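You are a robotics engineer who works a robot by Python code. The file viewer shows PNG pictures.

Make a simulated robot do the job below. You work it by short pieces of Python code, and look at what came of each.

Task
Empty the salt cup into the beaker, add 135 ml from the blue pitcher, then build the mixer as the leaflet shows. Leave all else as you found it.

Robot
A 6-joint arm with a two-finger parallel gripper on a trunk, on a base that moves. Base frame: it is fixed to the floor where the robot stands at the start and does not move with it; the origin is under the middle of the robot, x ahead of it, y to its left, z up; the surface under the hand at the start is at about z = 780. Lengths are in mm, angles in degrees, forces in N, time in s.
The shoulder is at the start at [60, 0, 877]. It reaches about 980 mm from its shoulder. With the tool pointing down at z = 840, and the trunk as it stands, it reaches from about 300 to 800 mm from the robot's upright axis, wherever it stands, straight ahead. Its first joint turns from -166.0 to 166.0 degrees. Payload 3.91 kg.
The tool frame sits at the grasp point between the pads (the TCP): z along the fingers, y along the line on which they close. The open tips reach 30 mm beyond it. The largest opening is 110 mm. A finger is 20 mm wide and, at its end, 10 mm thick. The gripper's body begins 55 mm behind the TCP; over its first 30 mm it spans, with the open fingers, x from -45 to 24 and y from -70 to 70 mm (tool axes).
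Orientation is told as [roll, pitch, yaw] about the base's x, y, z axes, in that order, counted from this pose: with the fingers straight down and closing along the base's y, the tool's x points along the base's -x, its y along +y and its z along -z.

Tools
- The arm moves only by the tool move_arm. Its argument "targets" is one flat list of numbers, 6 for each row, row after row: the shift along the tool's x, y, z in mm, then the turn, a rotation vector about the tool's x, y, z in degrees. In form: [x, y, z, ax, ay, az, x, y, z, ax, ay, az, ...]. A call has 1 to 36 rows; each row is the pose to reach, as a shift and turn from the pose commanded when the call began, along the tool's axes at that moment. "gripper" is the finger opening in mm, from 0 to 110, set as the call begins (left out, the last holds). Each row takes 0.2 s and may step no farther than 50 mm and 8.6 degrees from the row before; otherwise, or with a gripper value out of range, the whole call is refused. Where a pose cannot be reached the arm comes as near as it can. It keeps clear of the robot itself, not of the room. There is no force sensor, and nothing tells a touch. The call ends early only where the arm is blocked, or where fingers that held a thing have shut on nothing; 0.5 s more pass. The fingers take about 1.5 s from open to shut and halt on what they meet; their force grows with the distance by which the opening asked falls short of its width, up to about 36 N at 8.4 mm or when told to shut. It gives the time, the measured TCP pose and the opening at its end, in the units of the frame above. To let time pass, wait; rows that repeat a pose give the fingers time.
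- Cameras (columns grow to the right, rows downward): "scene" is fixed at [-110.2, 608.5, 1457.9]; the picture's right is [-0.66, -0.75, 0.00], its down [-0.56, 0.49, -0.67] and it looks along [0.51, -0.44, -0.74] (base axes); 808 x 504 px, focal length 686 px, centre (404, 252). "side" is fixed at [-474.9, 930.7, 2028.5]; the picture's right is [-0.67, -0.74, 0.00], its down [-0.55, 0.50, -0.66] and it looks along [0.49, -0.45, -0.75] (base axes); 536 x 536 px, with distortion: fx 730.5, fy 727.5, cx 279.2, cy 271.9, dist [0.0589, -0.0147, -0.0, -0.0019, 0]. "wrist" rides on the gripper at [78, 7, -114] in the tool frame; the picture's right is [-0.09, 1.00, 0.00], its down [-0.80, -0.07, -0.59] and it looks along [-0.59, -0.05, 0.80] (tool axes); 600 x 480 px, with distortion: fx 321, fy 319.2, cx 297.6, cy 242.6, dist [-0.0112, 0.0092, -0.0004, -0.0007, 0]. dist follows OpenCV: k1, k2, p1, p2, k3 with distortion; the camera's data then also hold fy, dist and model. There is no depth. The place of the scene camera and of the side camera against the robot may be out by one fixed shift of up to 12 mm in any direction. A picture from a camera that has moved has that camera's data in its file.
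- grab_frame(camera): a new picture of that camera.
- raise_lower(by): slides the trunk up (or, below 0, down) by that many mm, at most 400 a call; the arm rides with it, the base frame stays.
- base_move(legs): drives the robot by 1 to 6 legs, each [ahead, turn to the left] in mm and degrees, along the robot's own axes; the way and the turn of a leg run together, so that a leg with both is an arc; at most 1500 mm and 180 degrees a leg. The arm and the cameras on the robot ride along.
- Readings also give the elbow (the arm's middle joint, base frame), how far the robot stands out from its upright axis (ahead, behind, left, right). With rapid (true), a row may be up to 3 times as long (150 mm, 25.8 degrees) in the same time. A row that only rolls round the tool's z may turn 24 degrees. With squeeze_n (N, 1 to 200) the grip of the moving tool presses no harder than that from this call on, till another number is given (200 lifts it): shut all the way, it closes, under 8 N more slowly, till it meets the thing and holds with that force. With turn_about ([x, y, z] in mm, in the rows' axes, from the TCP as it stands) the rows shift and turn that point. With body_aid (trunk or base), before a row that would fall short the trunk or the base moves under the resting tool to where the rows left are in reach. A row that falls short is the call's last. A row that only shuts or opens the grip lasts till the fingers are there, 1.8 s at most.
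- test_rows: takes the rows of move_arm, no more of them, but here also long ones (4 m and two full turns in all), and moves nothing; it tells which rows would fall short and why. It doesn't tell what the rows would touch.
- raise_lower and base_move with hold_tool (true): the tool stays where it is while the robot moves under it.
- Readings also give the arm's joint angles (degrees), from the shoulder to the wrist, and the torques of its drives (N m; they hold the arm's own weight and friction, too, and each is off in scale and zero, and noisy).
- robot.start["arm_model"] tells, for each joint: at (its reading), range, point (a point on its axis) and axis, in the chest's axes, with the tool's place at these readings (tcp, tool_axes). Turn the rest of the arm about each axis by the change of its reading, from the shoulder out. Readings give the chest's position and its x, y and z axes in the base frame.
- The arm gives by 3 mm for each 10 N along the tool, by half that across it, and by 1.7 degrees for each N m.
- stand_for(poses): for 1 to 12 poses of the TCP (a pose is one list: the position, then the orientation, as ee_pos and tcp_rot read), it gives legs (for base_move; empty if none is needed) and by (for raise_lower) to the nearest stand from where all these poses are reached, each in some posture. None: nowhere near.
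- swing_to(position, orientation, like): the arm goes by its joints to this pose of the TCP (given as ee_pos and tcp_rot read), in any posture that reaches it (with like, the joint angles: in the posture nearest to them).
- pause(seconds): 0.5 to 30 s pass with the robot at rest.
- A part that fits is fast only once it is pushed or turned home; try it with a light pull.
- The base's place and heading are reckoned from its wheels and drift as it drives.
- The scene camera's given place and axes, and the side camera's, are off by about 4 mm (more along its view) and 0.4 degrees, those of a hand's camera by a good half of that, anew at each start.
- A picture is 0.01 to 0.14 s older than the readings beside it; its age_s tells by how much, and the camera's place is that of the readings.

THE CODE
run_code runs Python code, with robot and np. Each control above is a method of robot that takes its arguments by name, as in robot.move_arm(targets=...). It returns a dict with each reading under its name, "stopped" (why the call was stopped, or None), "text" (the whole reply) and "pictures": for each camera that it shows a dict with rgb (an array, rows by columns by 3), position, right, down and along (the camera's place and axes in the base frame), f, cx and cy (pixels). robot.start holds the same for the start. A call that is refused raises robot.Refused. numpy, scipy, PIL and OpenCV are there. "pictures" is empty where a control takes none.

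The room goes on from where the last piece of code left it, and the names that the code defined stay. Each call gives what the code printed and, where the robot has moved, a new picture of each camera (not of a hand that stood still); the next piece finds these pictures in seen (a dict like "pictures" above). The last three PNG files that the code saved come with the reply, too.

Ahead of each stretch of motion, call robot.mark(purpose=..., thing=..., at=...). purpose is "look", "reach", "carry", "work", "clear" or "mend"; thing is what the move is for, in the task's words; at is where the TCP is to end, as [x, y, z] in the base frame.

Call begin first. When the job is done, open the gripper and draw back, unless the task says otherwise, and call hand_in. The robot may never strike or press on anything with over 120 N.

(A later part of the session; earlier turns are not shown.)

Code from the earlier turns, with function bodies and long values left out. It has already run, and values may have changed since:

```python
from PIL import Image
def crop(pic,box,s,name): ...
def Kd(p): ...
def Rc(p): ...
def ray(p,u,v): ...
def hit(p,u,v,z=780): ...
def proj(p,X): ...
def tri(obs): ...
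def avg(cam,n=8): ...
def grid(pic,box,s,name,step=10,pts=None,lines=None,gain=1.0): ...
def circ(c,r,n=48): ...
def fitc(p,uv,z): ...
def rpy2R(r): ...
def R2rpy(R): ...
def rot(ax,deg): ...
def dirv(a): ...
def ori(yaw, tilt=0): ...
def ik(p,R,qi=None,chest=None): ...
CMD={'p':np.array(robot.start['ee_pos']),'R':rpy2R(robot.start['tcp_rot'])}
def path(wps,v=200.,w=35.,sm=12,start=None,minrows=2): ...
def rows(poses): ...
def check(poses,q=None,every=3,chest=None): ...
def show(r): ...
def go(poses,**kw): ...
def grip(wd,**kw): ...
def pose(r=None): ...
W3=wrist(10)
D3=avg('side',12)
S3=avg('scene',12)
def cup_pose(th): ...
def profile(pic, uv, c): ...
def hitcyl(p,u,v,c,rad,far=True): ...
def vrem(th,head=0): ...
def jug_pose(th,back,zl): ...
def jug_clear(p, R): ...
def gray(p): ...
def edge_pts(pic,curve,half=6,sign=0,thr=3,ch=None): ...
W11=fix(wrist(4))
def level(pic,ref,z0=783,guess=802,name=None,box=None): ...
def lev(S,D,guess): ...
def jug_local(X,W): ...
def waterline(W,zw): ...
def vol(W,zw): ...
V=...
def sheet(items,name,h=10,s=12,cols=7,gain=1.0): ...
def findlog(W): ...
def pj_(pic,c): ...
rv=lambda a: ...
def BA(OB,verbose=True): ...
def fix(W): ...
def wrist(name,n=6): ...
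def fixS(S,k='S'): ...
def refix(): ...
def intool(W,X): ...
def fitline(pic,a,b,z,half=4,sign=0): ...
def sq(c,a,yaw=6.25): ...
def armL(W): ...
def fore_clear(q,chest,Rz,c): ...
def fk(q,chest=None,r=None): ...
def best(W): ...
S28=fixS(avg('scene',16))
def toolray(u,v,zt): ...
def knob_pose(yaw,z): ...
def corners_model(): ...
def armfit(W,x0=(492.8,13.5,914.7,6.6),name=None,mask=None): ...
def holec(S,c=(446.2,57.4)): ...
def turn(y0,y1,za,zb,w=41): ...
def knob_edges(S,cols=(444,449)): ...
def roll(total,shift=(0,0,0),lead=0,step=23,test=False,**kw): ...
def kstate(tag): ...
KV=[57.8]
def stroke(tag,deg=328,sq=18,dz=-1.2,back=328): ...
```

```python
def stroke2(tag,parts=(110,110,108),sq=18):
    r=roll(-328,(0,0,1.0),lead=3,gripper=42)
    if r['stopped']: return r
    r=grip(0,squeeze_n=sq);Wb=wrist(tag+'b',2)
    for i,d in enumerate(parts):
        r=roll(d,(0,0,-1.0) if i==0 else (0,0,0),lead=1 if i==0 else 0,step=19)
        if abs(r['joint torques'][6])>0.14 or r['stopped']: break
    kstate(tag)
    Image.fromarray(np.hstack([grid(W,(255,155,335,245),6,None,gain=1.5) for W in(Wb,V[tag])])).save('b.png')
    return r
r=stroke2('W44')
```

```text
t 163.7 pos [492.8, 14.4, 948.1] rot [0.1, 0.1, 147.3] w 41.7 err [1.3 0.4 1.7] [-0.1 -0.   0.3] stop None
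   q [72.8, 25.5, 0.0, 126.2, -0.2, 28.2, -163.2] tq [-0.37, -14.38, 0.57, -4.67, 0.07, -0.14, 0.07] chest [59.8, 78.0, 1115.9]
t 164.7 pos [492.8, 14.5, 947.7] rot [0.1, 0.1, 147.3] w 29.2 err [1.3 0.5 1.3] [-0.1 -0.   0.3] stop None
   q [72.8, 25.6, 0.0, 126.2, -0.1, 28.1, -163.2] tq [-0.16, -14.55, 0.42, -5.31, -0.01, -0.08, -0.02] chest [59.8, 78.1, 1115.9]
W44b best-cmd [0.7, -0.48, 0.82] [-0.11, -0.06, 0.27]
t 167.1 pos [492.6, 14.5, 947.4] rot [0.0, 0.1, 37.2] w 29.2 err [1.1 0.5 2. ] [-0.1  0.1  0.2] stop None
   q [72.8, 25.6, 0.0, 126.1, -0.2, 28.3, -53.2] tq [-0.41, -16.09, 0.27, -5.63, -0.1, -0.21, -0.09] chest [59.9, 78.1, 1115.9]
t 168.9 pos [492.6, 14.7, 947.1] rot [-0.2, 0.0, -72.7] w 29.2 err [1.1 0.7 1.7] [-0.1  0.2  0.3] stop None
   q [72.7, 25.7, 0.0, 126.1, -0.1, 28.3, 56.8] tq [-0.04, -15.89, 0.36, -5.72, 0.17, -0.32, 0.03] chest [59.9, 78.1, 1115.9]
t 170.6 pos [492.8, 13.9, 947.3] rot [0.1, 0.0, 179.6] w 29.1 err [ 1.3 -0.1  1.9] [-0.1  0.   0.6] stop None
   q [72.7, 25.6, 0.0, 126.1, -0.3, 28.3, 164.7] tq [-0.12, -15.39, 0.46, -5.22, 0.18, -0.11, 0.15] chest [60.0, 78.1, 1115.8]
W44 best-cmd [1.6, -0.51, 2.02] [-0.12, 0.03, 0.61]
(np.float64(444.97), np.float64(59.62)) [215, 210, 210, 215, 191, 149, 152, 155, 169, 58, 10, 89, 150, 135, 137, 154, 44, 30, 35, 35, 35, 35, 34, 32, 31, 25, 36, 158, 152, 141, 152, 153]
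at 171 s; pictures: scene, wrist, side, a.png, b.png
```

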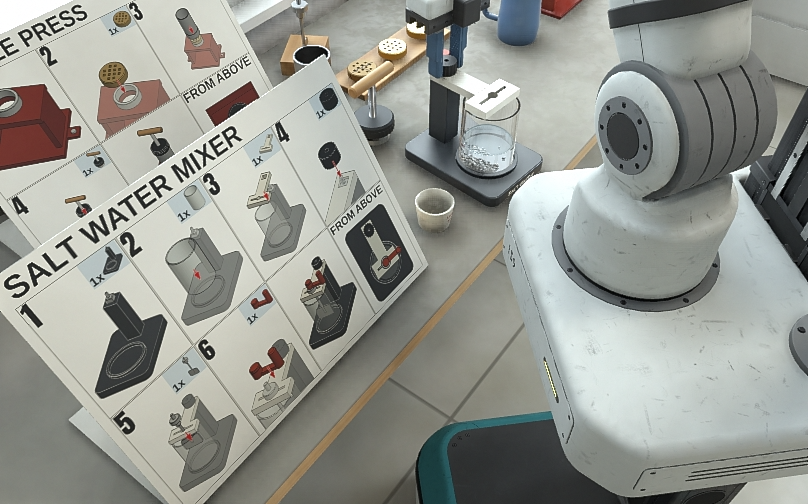

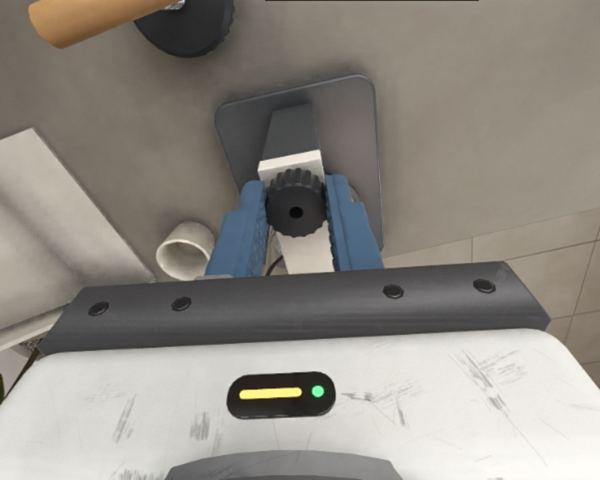

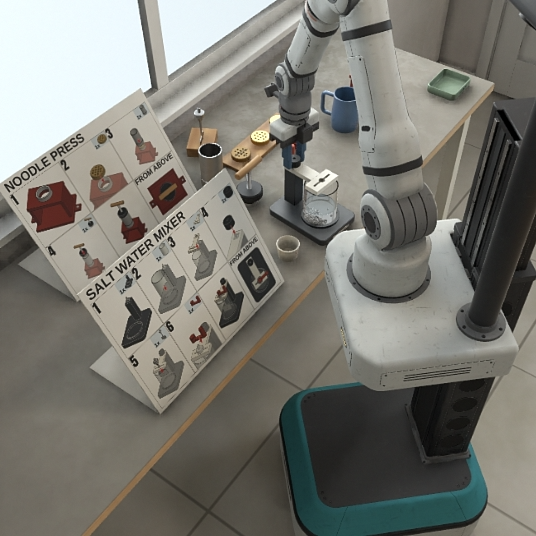

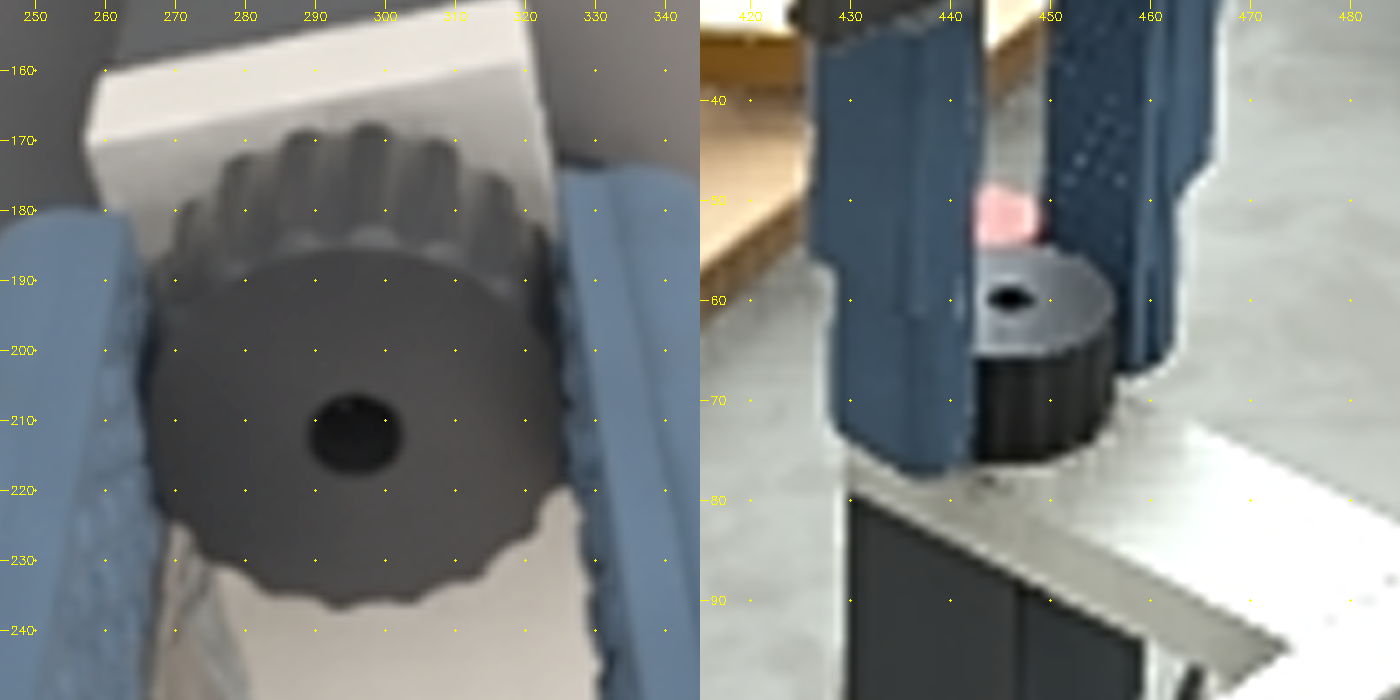

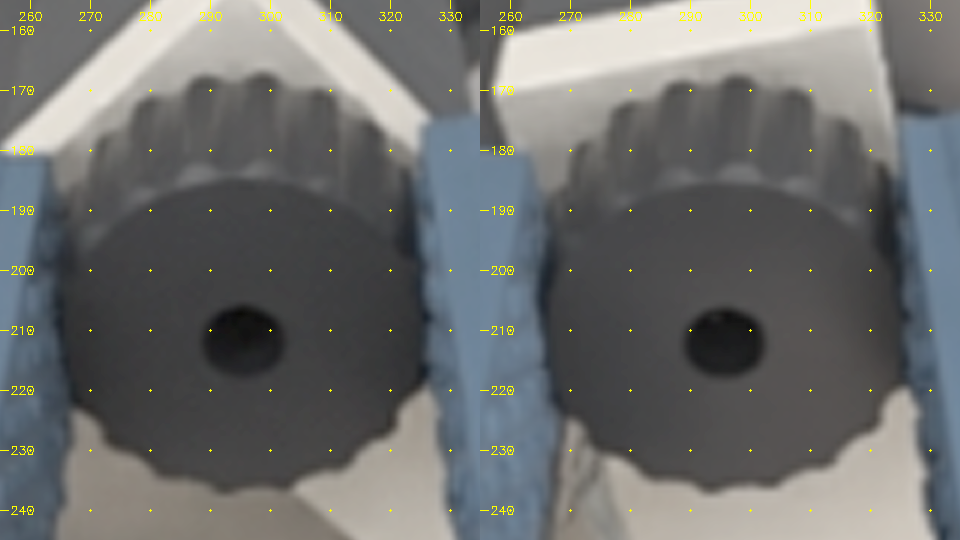

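```python
r=roll(6,lead=3,step=3,gripper=0,squeeze_n=200)
kstate('W45')
Image.fromarray(np.hstack([grid(V[k],(255,155,335,245),8,None,gain=1.5) for k in('W44','W45')])).save('b.png')
d=np.abs(V['SW45']['rgb'].astype(int)-S28['rgb'].astype(int)).clip(0,63)*4
grid(d.astype(np.uint8),(380,40,560,230),4,'c.png')
```

```text
t 172.0 pos [492.7, 13.8, 947.3] rot [0.2, 0.2, 174.4] w 28.2 err [ 1.2 -0.2  1.9] [-0.2 -0.2  1.4] stop None
   q [72.7, 25.5, 0.0, 126.2, -0.3, 28.1, 169.9] tq [0.34, -15.12, 0.38, -3.54, 0.24, 0.68, 0.46] chest [60.3, 78.1, 1115.8]
W45 best-cmd [1.26, -0.39, 1.58] [-0.21, -0.15, 1.41]
(np.float64(446.49), np.float64(59.94)) [214, 211, 211, 216, 190, 154, 156, 158, 176, 63, 11, 91, 162, 147, 149, 169, 44, 25, 30, 31, 31, 31, 30, 30, 30, 25, 35, 154, 152, 143, 160, 159]
at 172 s; pictures: scene, wrist, side, a.png, b.png, c.png
```

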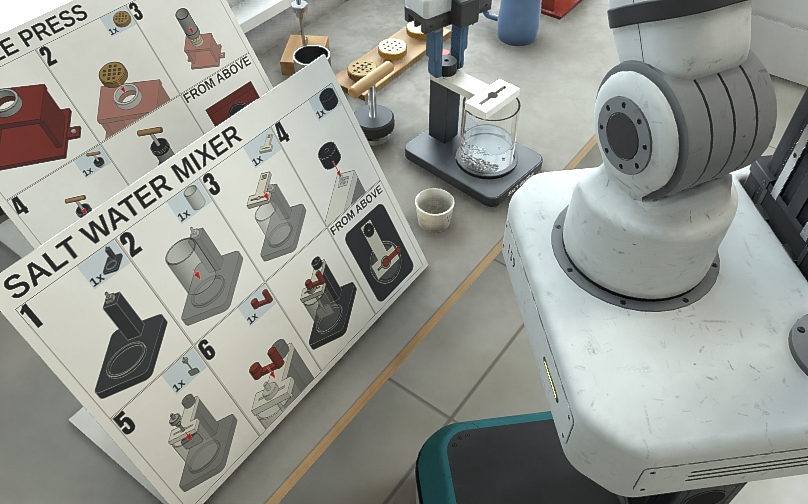

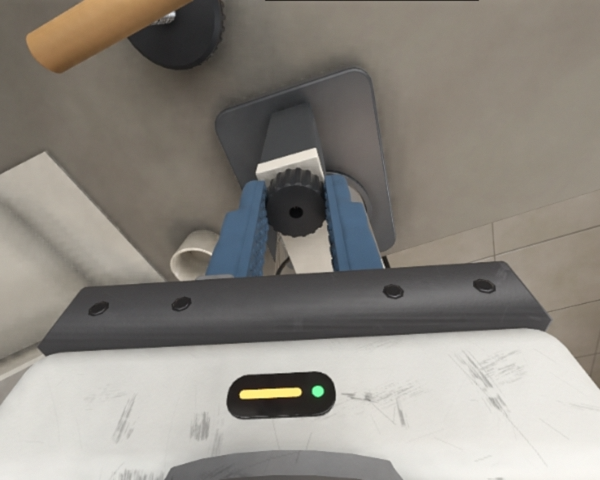

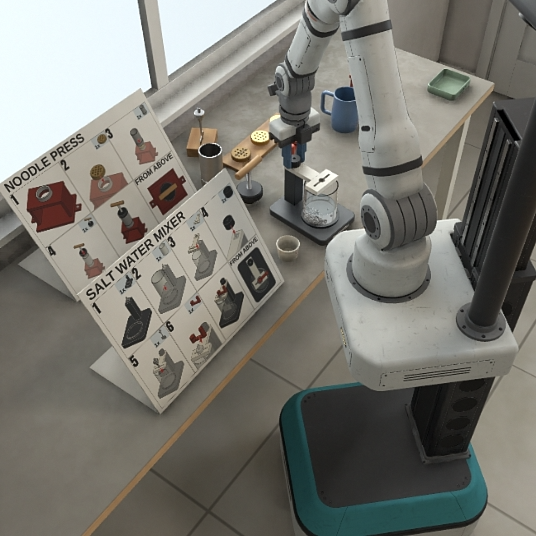

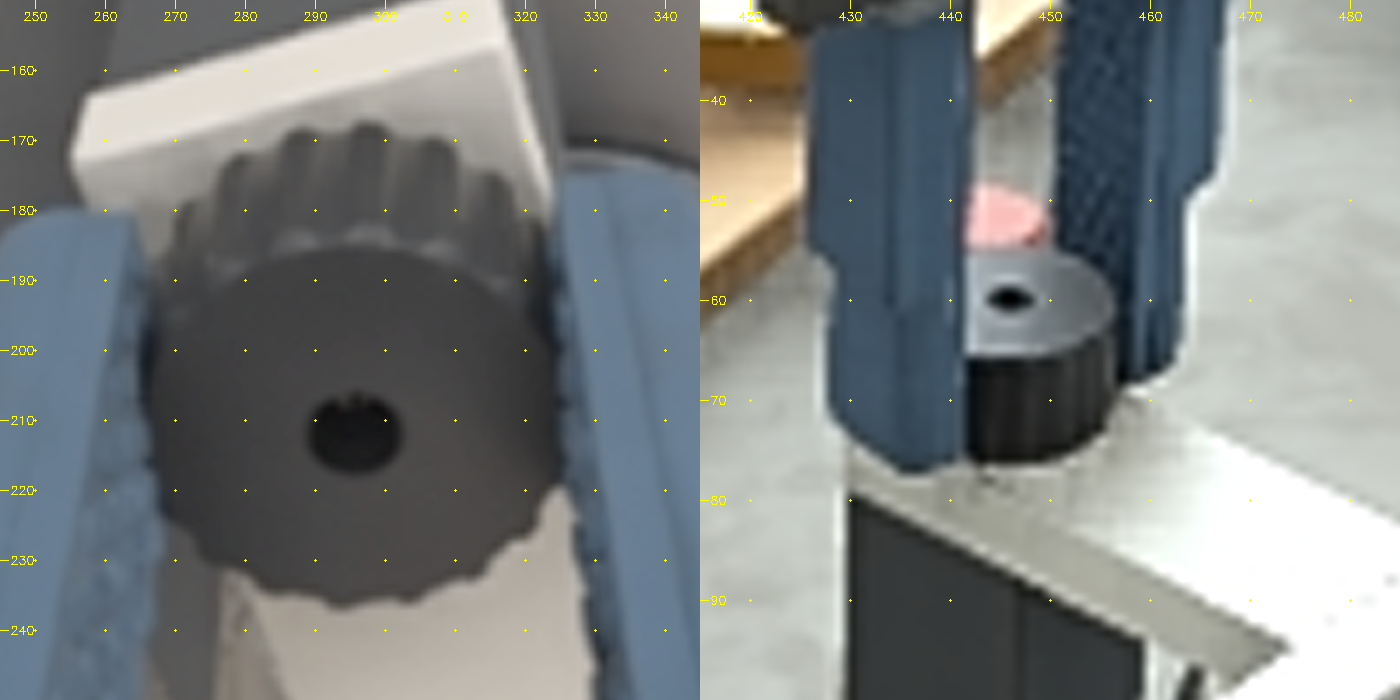

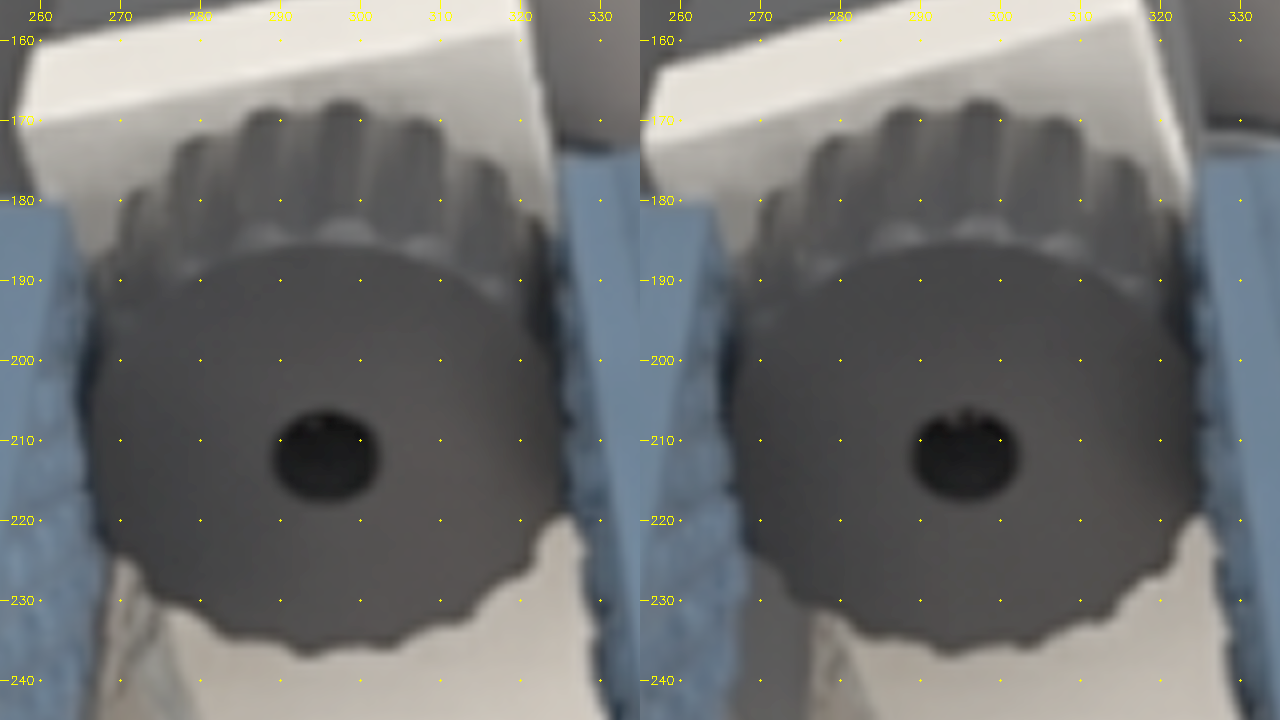

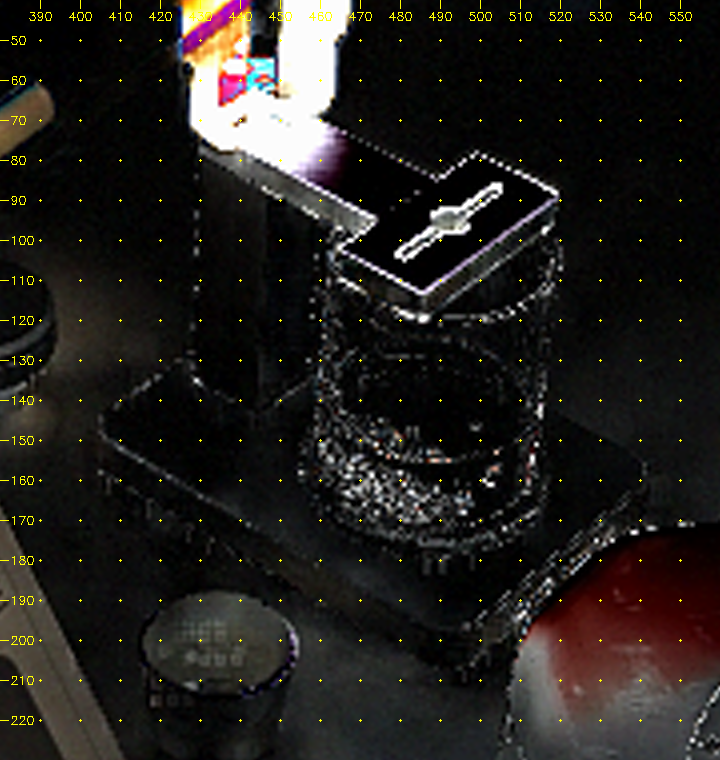

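```python
a=grid(S3,(270,0,340,85),9,None);b=grid(D3,(178,100,228,160),12.75,None);c=grid(W11,(455,135,545,245),765/110,None)
Image.fromarray(np.hstack([a,b,c[:765]])).save('a.png')
print(tri([(W11,504.5,224),(S3,299.3,6),(D3,198.7,111.5)]))
print('block',[hit(W3,u,v,805) for u,v in[(72,243.5),(87,230),(142,242.5),(90,241),(123,247)]])
```

```text
(array([829.7,  31. , 886.2]), [array([-1.4,  1.8]), array([-0.4, -0.9]), array([0.3, 1.8])])
block [array([888.4,  29.6, 805. ]), array([824.7, -33.8, 805. ]), array([772.1,  39.6, 805. ]), array([851.8,  19.9, 805. ]), array([816.5,  61.7, 805. ])]
at 172 s; pictures: a.png
```

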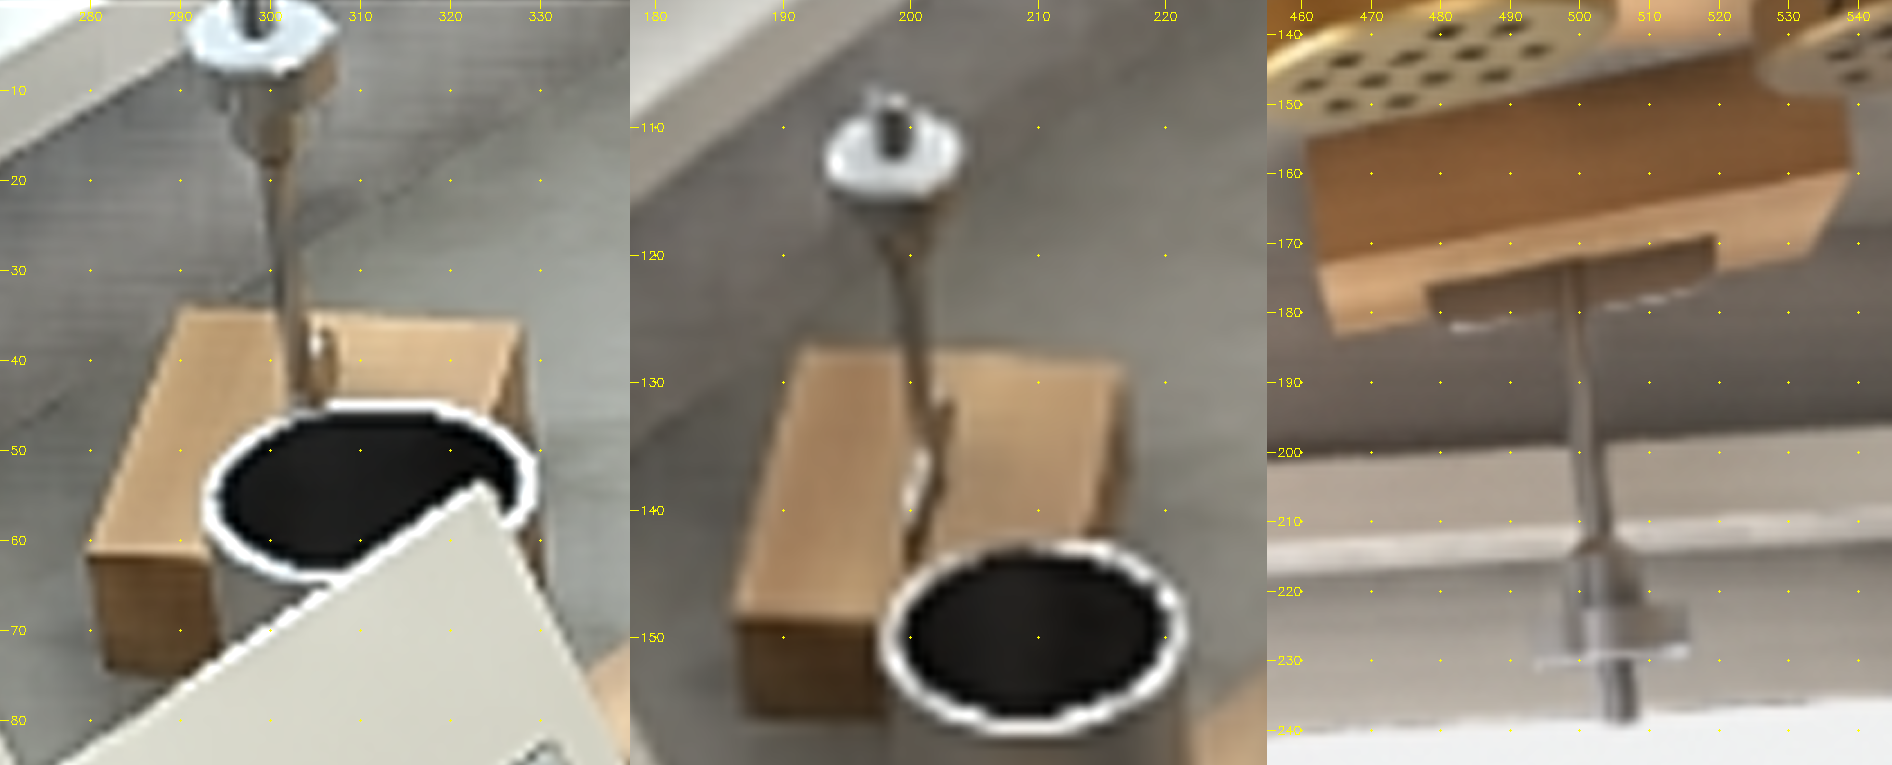

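```python
nrm=dirv(12.3)
def sect(pic,u,v):
    o,d=ray(pic,u,v);return np.array([o@nrm,o[2]]),np.array([d@nrm,d[2]])
def meet(a,b):
    s=np.linalg.solve(np.c_[a[1],-b[1]],b[0]-a[0]);return a[0]+s[0]*a[1]
print('sill low',meet(sect(W11,480,200.5),sect(S3,280,12.5)),'sill top',meet(sect(W11,480,212),sect(S3,272,6)))
print('blk',[hit(D3,u,v,803) for u,v in[(186,148.5),(191.3,127),(216.7,128.7)]])
pad=np.array([827,31,888.]);Rq=ori(-45,0)
p0=CMD['p'].copy();R_=CMD['R']
pa=path([(p0+[0,0,35],ori(-180,0)),(p0+[90,-5,62],ori(-135,0)),(pad+[-55,0,115],ori(-68,0)),(pad+[0,0,85],Rq)],v=200,w=41.5,sm=10)
q=check(pa,every=4)
```

```text
sill low [899.6 832.4] sill top [899.5 852.3]
blk [array([826. ,  86.4, 803. ]), array([889.7,  19.5, 803. ]), array([837.8, -26.9, 803. ])]
0 [491.5  14.  951.8] [ 72.8  24.9   0.  126.2   0.   28.8 169.7] wrist [ 491.5   13.9 1156.8] 
4 [539.6  11.3 994.8] [ 71.4  24.5   0.  116.7   0.   38.8 141.2] wrist [ 539.6   11.2 1199.8] 
8 [ 612.4   12.5 1006.7] [ 69.3  30.9   0.  102.7   0.   46.4 111.6] wrist [ 612.5   12.5 1211.7] 
12 [ 702.9   23.  1004.6] [66.5 41.6  0.  83.3  0.  55.1 82.5] wrist [ 703.    23.  1209.6] 
16 [789.9  31.  993.2] [64.7 55.2  0.  58.7  0.  66.1 52.6] wrist [ 790.    31.  1198.2] 
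19 [827.  31. 973.] [64.3 64.2  0.  43.6  0.  72.1 37.4] wrist [ 827.1   31.1 1178. ]
at 172 s; pictures: none, as the robot has not moved
```

```python
pad=np.array([829,31,888.]);Rq=ori(-47,0)
robot.mark(purpose='clear',thing='mixer knob',at=list(p0+[0,0,35]))
r=grip(50)
robot.mark(purpose='reach',thing='mixer paddle',at=list(pad+[0,0,22]))
pa=path([(p0+[0,0,35],ori(-180,0)),(p0+[90,-5,62],ori(-135,0)),(pad+[-55,0,110],ori(-68,0)),(pad+[0,0,75],Rq)],v=200,w=41.5,sm=10)
r=go(pa)
W46=wrist('W46');S46=fixS(avg('scene',16));D46=fixS(avg('side',12),'D')
grid(W46,(230,70,370,230),7,'a.png',lines=[circ(pad,13)])
grid(S46,(400,40,550,210),7,'b.png')
```

```text
t 172.7 pos [490.4, 12.3, 948.7] rot [0.2, 0.2, 173.4] w 50.2 err [-1.1 -1.7  3.3] [-0.2 -0.2  0.4] stop None
   q [72.8, 25.3, 0.0, 126.4, -0.3, 28.1, 170.9] tq [-0.14, -14.79, 0.41, -5.5, -0.06, -0.02, 0.05] chest [59.9, 78.1, 1115.9]
t 177.0 pos [829.9, 32.4, 964.5] rot [0.0, -0.3, -46.7] w 50.2 err [0.9 1.4 1.5] [-0.2 -0.2  0.3] stop None
   q [64.1, 65.1, 0.0, 43.2, -0.2, 71.5, 39.4] tq [0.06, -27.23, 0.6, -8.53, -0.06, -0.01, -0.01] chest [60.0, 78.1, 1115.9]
W46 best-cmd [0.48, 1.09, 1.22] [-0.22, -0.18, 0.3]
at 177 s; pictures: scene, wrist, side, a.png, b.png
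```

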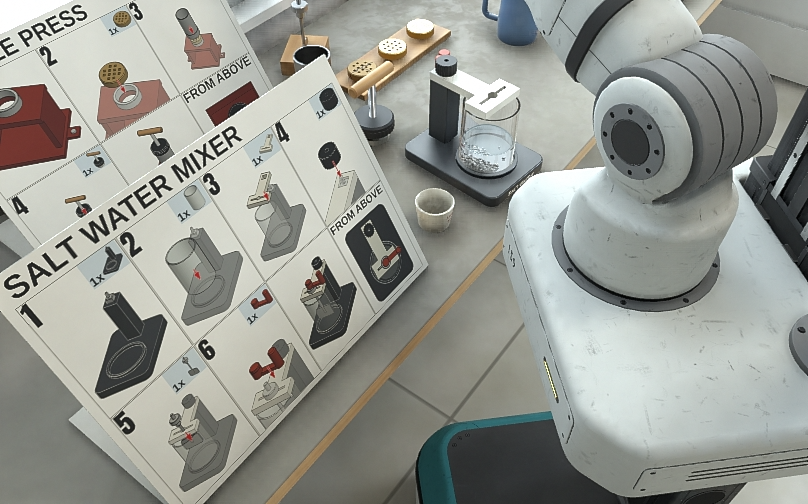

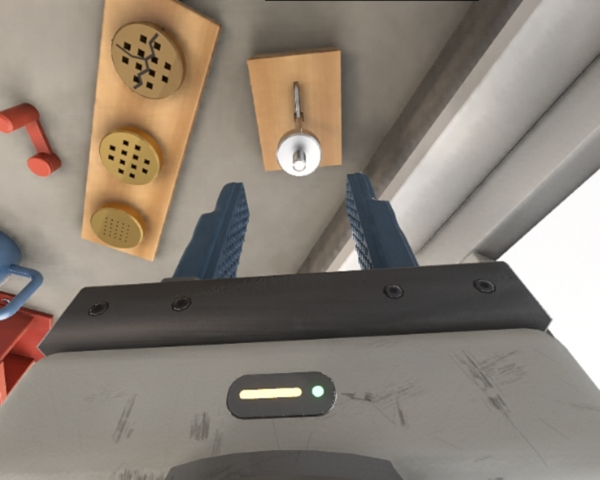

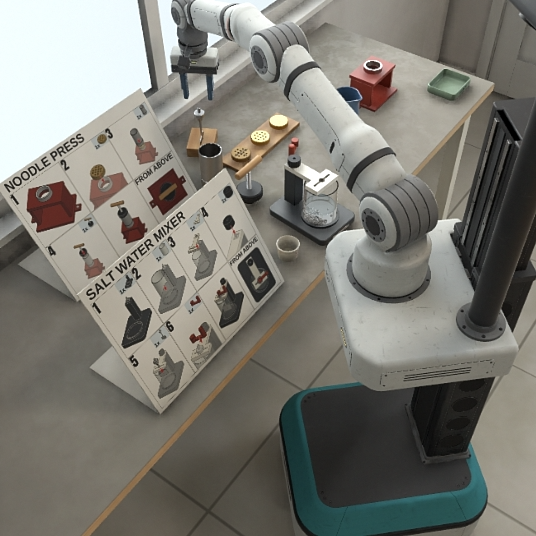

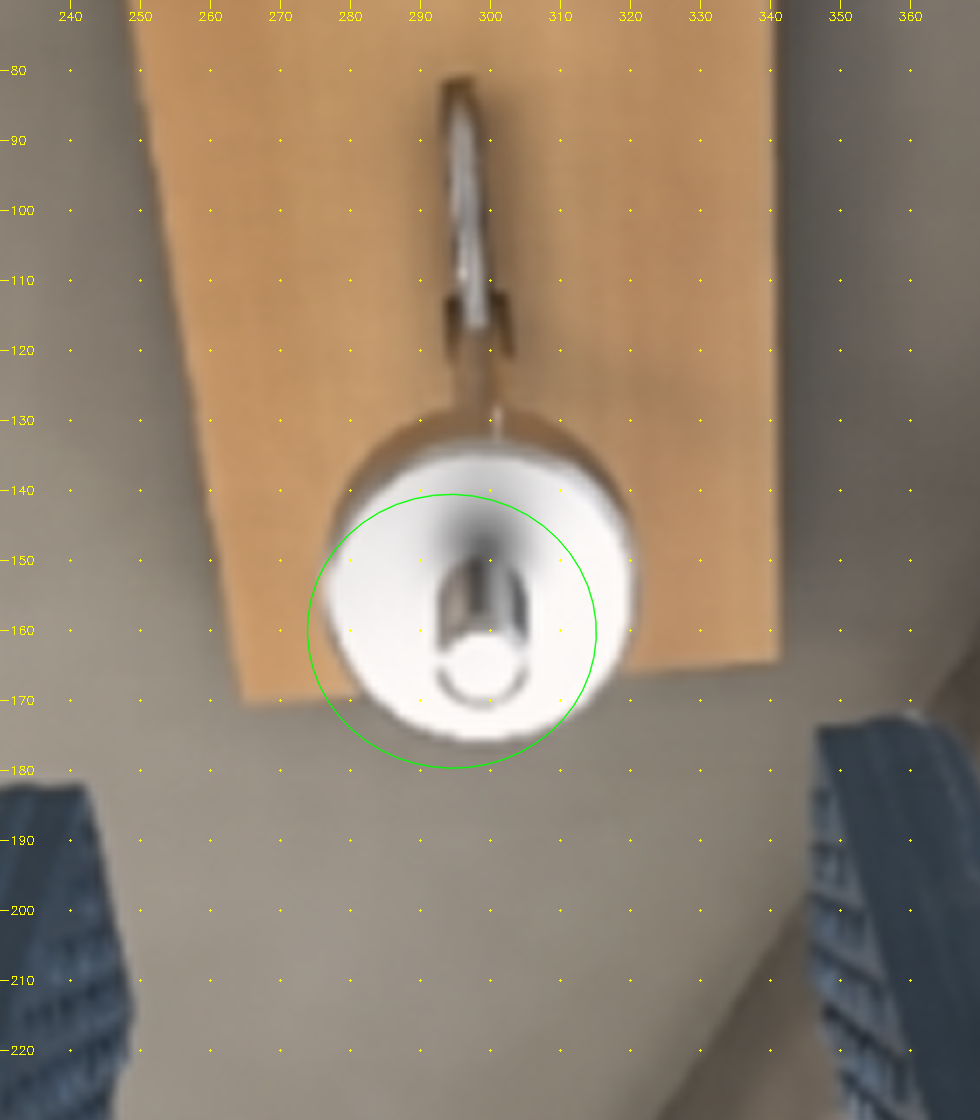

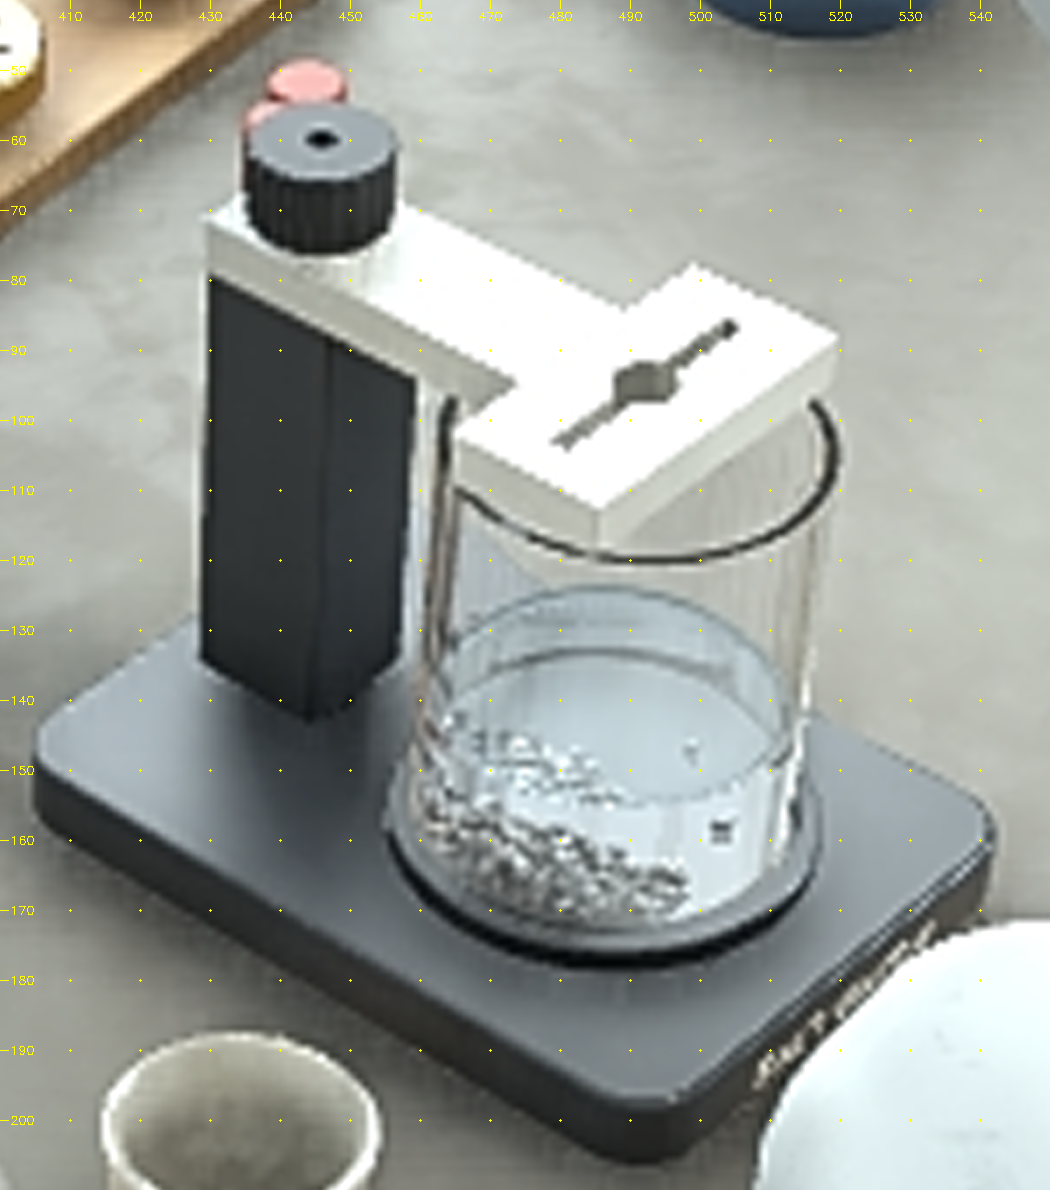

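```python
X,e=tri([(W46,298.3,154.7),(W11,504.7,229.7),(D3,198.6,112),(S3,299,3.5)]);print('collar top',X,e)
cxy=X.copy()
for nm,u,v in[('pin top',506.3,238.7),('collar top',504.7,229.7),('collar bot',504,222.7),('journal bot',502.7,214),('blade top',499,179.5)]: print(nm,profile(W11,[(u,v)],cxy))
print('slot',hit(W46,298.2,116.5,804),hit(W46,295.2,81,804),'blade',hit(W46,295.7,84.5,812),hit(W46,297.8,116,812))
print(fitline(W46,(248,65),(263.5,165),804),fitline(W46,(340.5,55),(341.3,160),804))
Gp=np.array([X[0]-0.5,X[1]-1.0,X[2]+30+3-1.2])
print(Gp)
```

```text
collar top [828.   33.5 891.2] [array([-2.7,  4.3]), array([ 1.2, -0.7]), array([-0.1,  0.3]), array([-1.1, -0.3])]
pin top [[905.2   0.9]]
collar top [[892.    1.6]]
collar bot [[881.8   1.4]]
journal bot [[869.1   1.8]]
blade top [[818.1   1.4]]
slot [828.3  35.7 804. ] [809.7  55.3 804. ] blade [810.7  54.8 812. ] [826.4  37.5 812. ]
(array([800.8,  13.6]), np.float64(43.53), np.float64(0.1)) (array([852.1,  62. ]), np.float64(43.56), np.float64(0.05))
[827.5  32.5 923. ]
at 177 s; pictures: none, as the robot has not moved
```

```python
X=hit(W46,298.3,154.7,892);print(X)
Rq=ori(-46.8,0);Gp=np.array([X[0]-0.3,X[1]-1.1,913.6-1.2])
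r=go(path([(Gp+[0,0,25],Rq),(Gp,Rq,0.6)],v=90,sm=8),gripper=46)
W47=wrist('W47')
grid(W47,(240,100,360,250),7,'a.png',lines=[circ(X,14),circ(X-[0,0,10],14)])
```

```text
[827.4  36.9 892. ]
t 178.6 pos [826.8, 37.6, 914.1] rot [0.0, -0.2, -46.5] w 46.4 err [-0.3  1.8  1.7] [-0.1 -0.1  0.3] stop None
   q [63.8, 67.6, 0.0, 46.0, -0.2, 66.2, 39.7] tq [-0.02, -26.5, 0.16, -8.4, 0.03, -0.05, -0.01] chest [60.0, 78.1, 1115.9]
W47 best-cmd [-0.29, 1.13, 1.94] [-0.18, -0.15, 0.21]
at 179 s; pictures: scene, wrist, side, a.png
```

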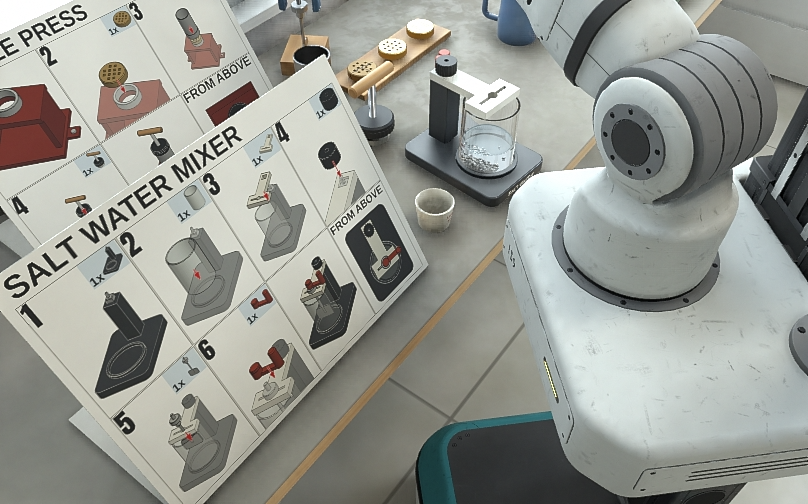

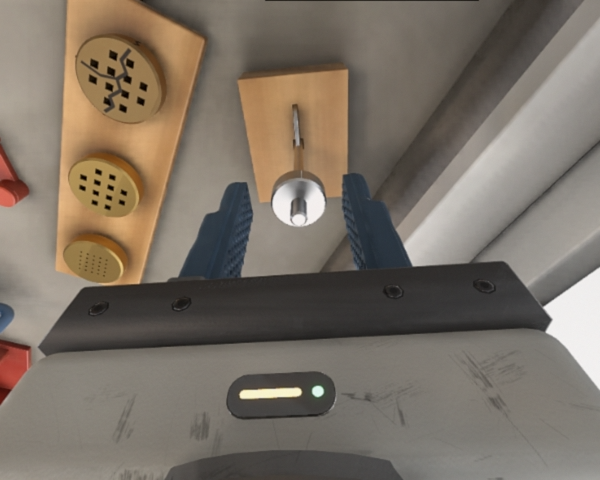

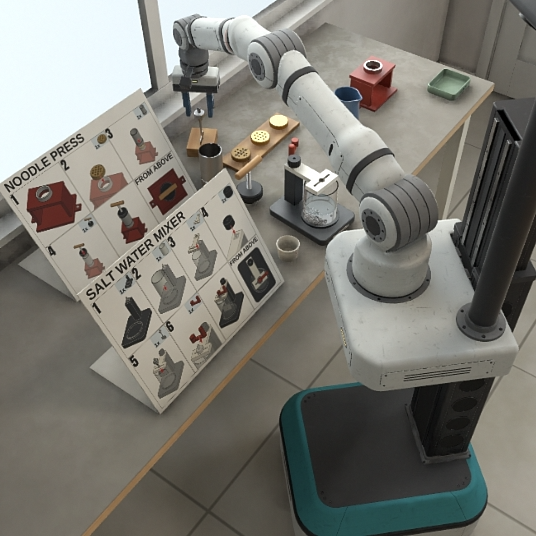

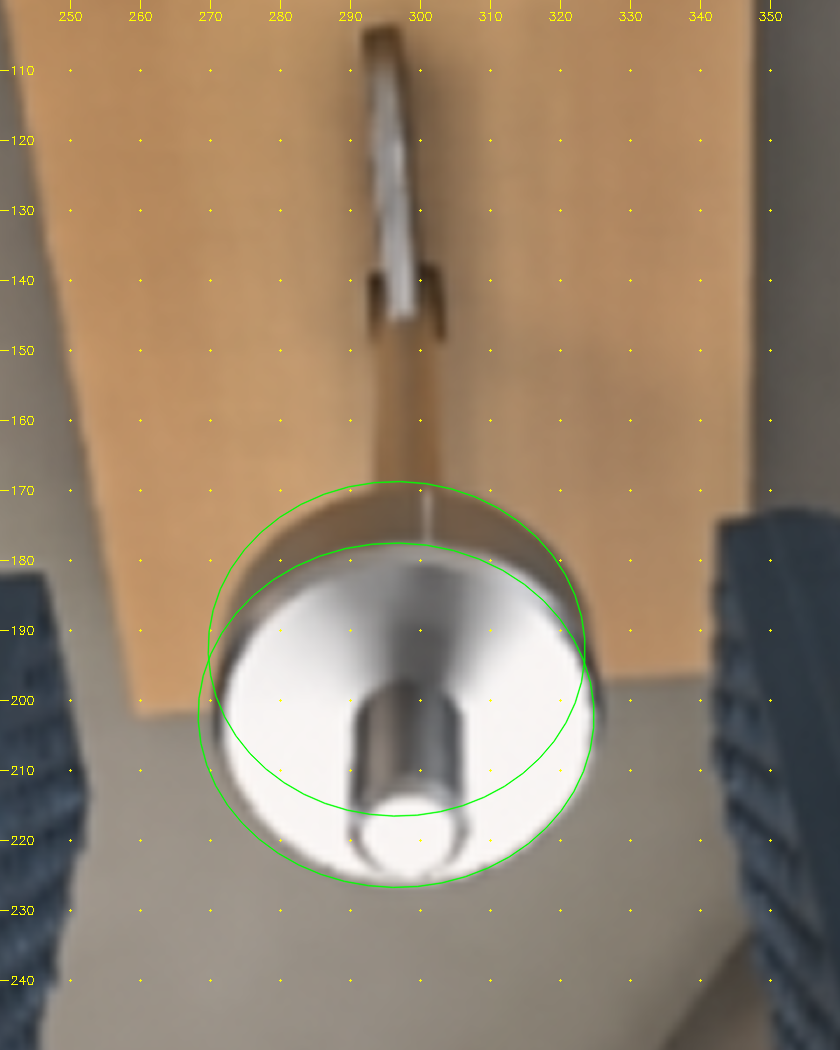

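```python
r=go([(Gp+Rq@[0,0.8,0.4],Rq)]*5,gripper=0)
W48=wrist('W48')
if 24<r['width']<30:
    Rs5=ori(-83.4,0);brg=np.array([407.7,3.5,914.2])
    robot.mark(purpose='carry',thing='mixer paddle',at=list(brg+[0,0,32]))
    p0=CMD['p'].copy()
    pa=path([(p0+[0,0,50],Rq,0.45),([740,10,1060],ori(-56,0)),([570,0,1092],ori(-74,0)),(brg+[18,0,172],Rs5),(brg+[-0.6,0,143],Rs5,0.5)],v=200,sm=13)
    check(pa,every=6)
    r=go(pa)
    W49=wrist('W49');S49=fixS(avg('scene',16))
    grid(W49,(230,60,370,240),7,'a.png');grid(S49,(450,0,550,130),9,'b.png')
```

```text
t 180.6 pos [827.0, 38.9, 914.3] rot [-0.1, -0.3, -46.8] w 26.5 err [-0.7  2.6  2.3] [-0.3 -0.1 -0. ] stop None
   q [63.7, 67.9, 0.0, 45.4, -0.3, 66.5, 39.8] tq [-0.16, -24.89, 0.62, -7.23, 0.09, -0.3, -0.08] chest [59.7, 78.1, 1115.9]
W48 best-cmd [-0.26, 1.57, 2.0] [-0.29, -0.15, 0.08]
0 [827.7  36.3 913.9] [63.9 68.3  0.  44.7  0.  67.  39.7] wrist [ 827.7   36.4 1118.9] 
6 [ 756.7   15.3 1040.1] [66.4 47.4  0.  66.3  0.  66.3 44.6] wrist [ 756.8   15.4 1245.1] 
12 [ 536.7    0.9 1090.5] [ 72.8  15.8   0.  111.6   0.   52.5  60.1] wrist [ 536.8    0.9 1295.5] 
18 [ 407.1    3.5 1057.2] [ 78.4   3.7   0.  134.5  -0.   41.8  61.8] wrist [ 407.2    3.5 1262.2] 
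t 184.7 pos [408.8, 3.2, 1058.6] rot [0.1, -0.3, -83.2] w 26.5 err [ 1.7 -0.3  1.4] [-0.3 -0.1  0.2] stop None
   q [78.4, 3.5, 0.0, 134.5, -0.3, 41.8, 61.8] tq [-0.78, -9.42, 0.62, -7.16, -0.13, -0.04, 0.03] chest [59.8, 78.0, 1115.9]
W49 best-cmd [0.71, -0.46, 0.52] [-0.27, -0.12, 0.18]
at 185 s; pictures: scene, wrist, side, a.png, b.png
```

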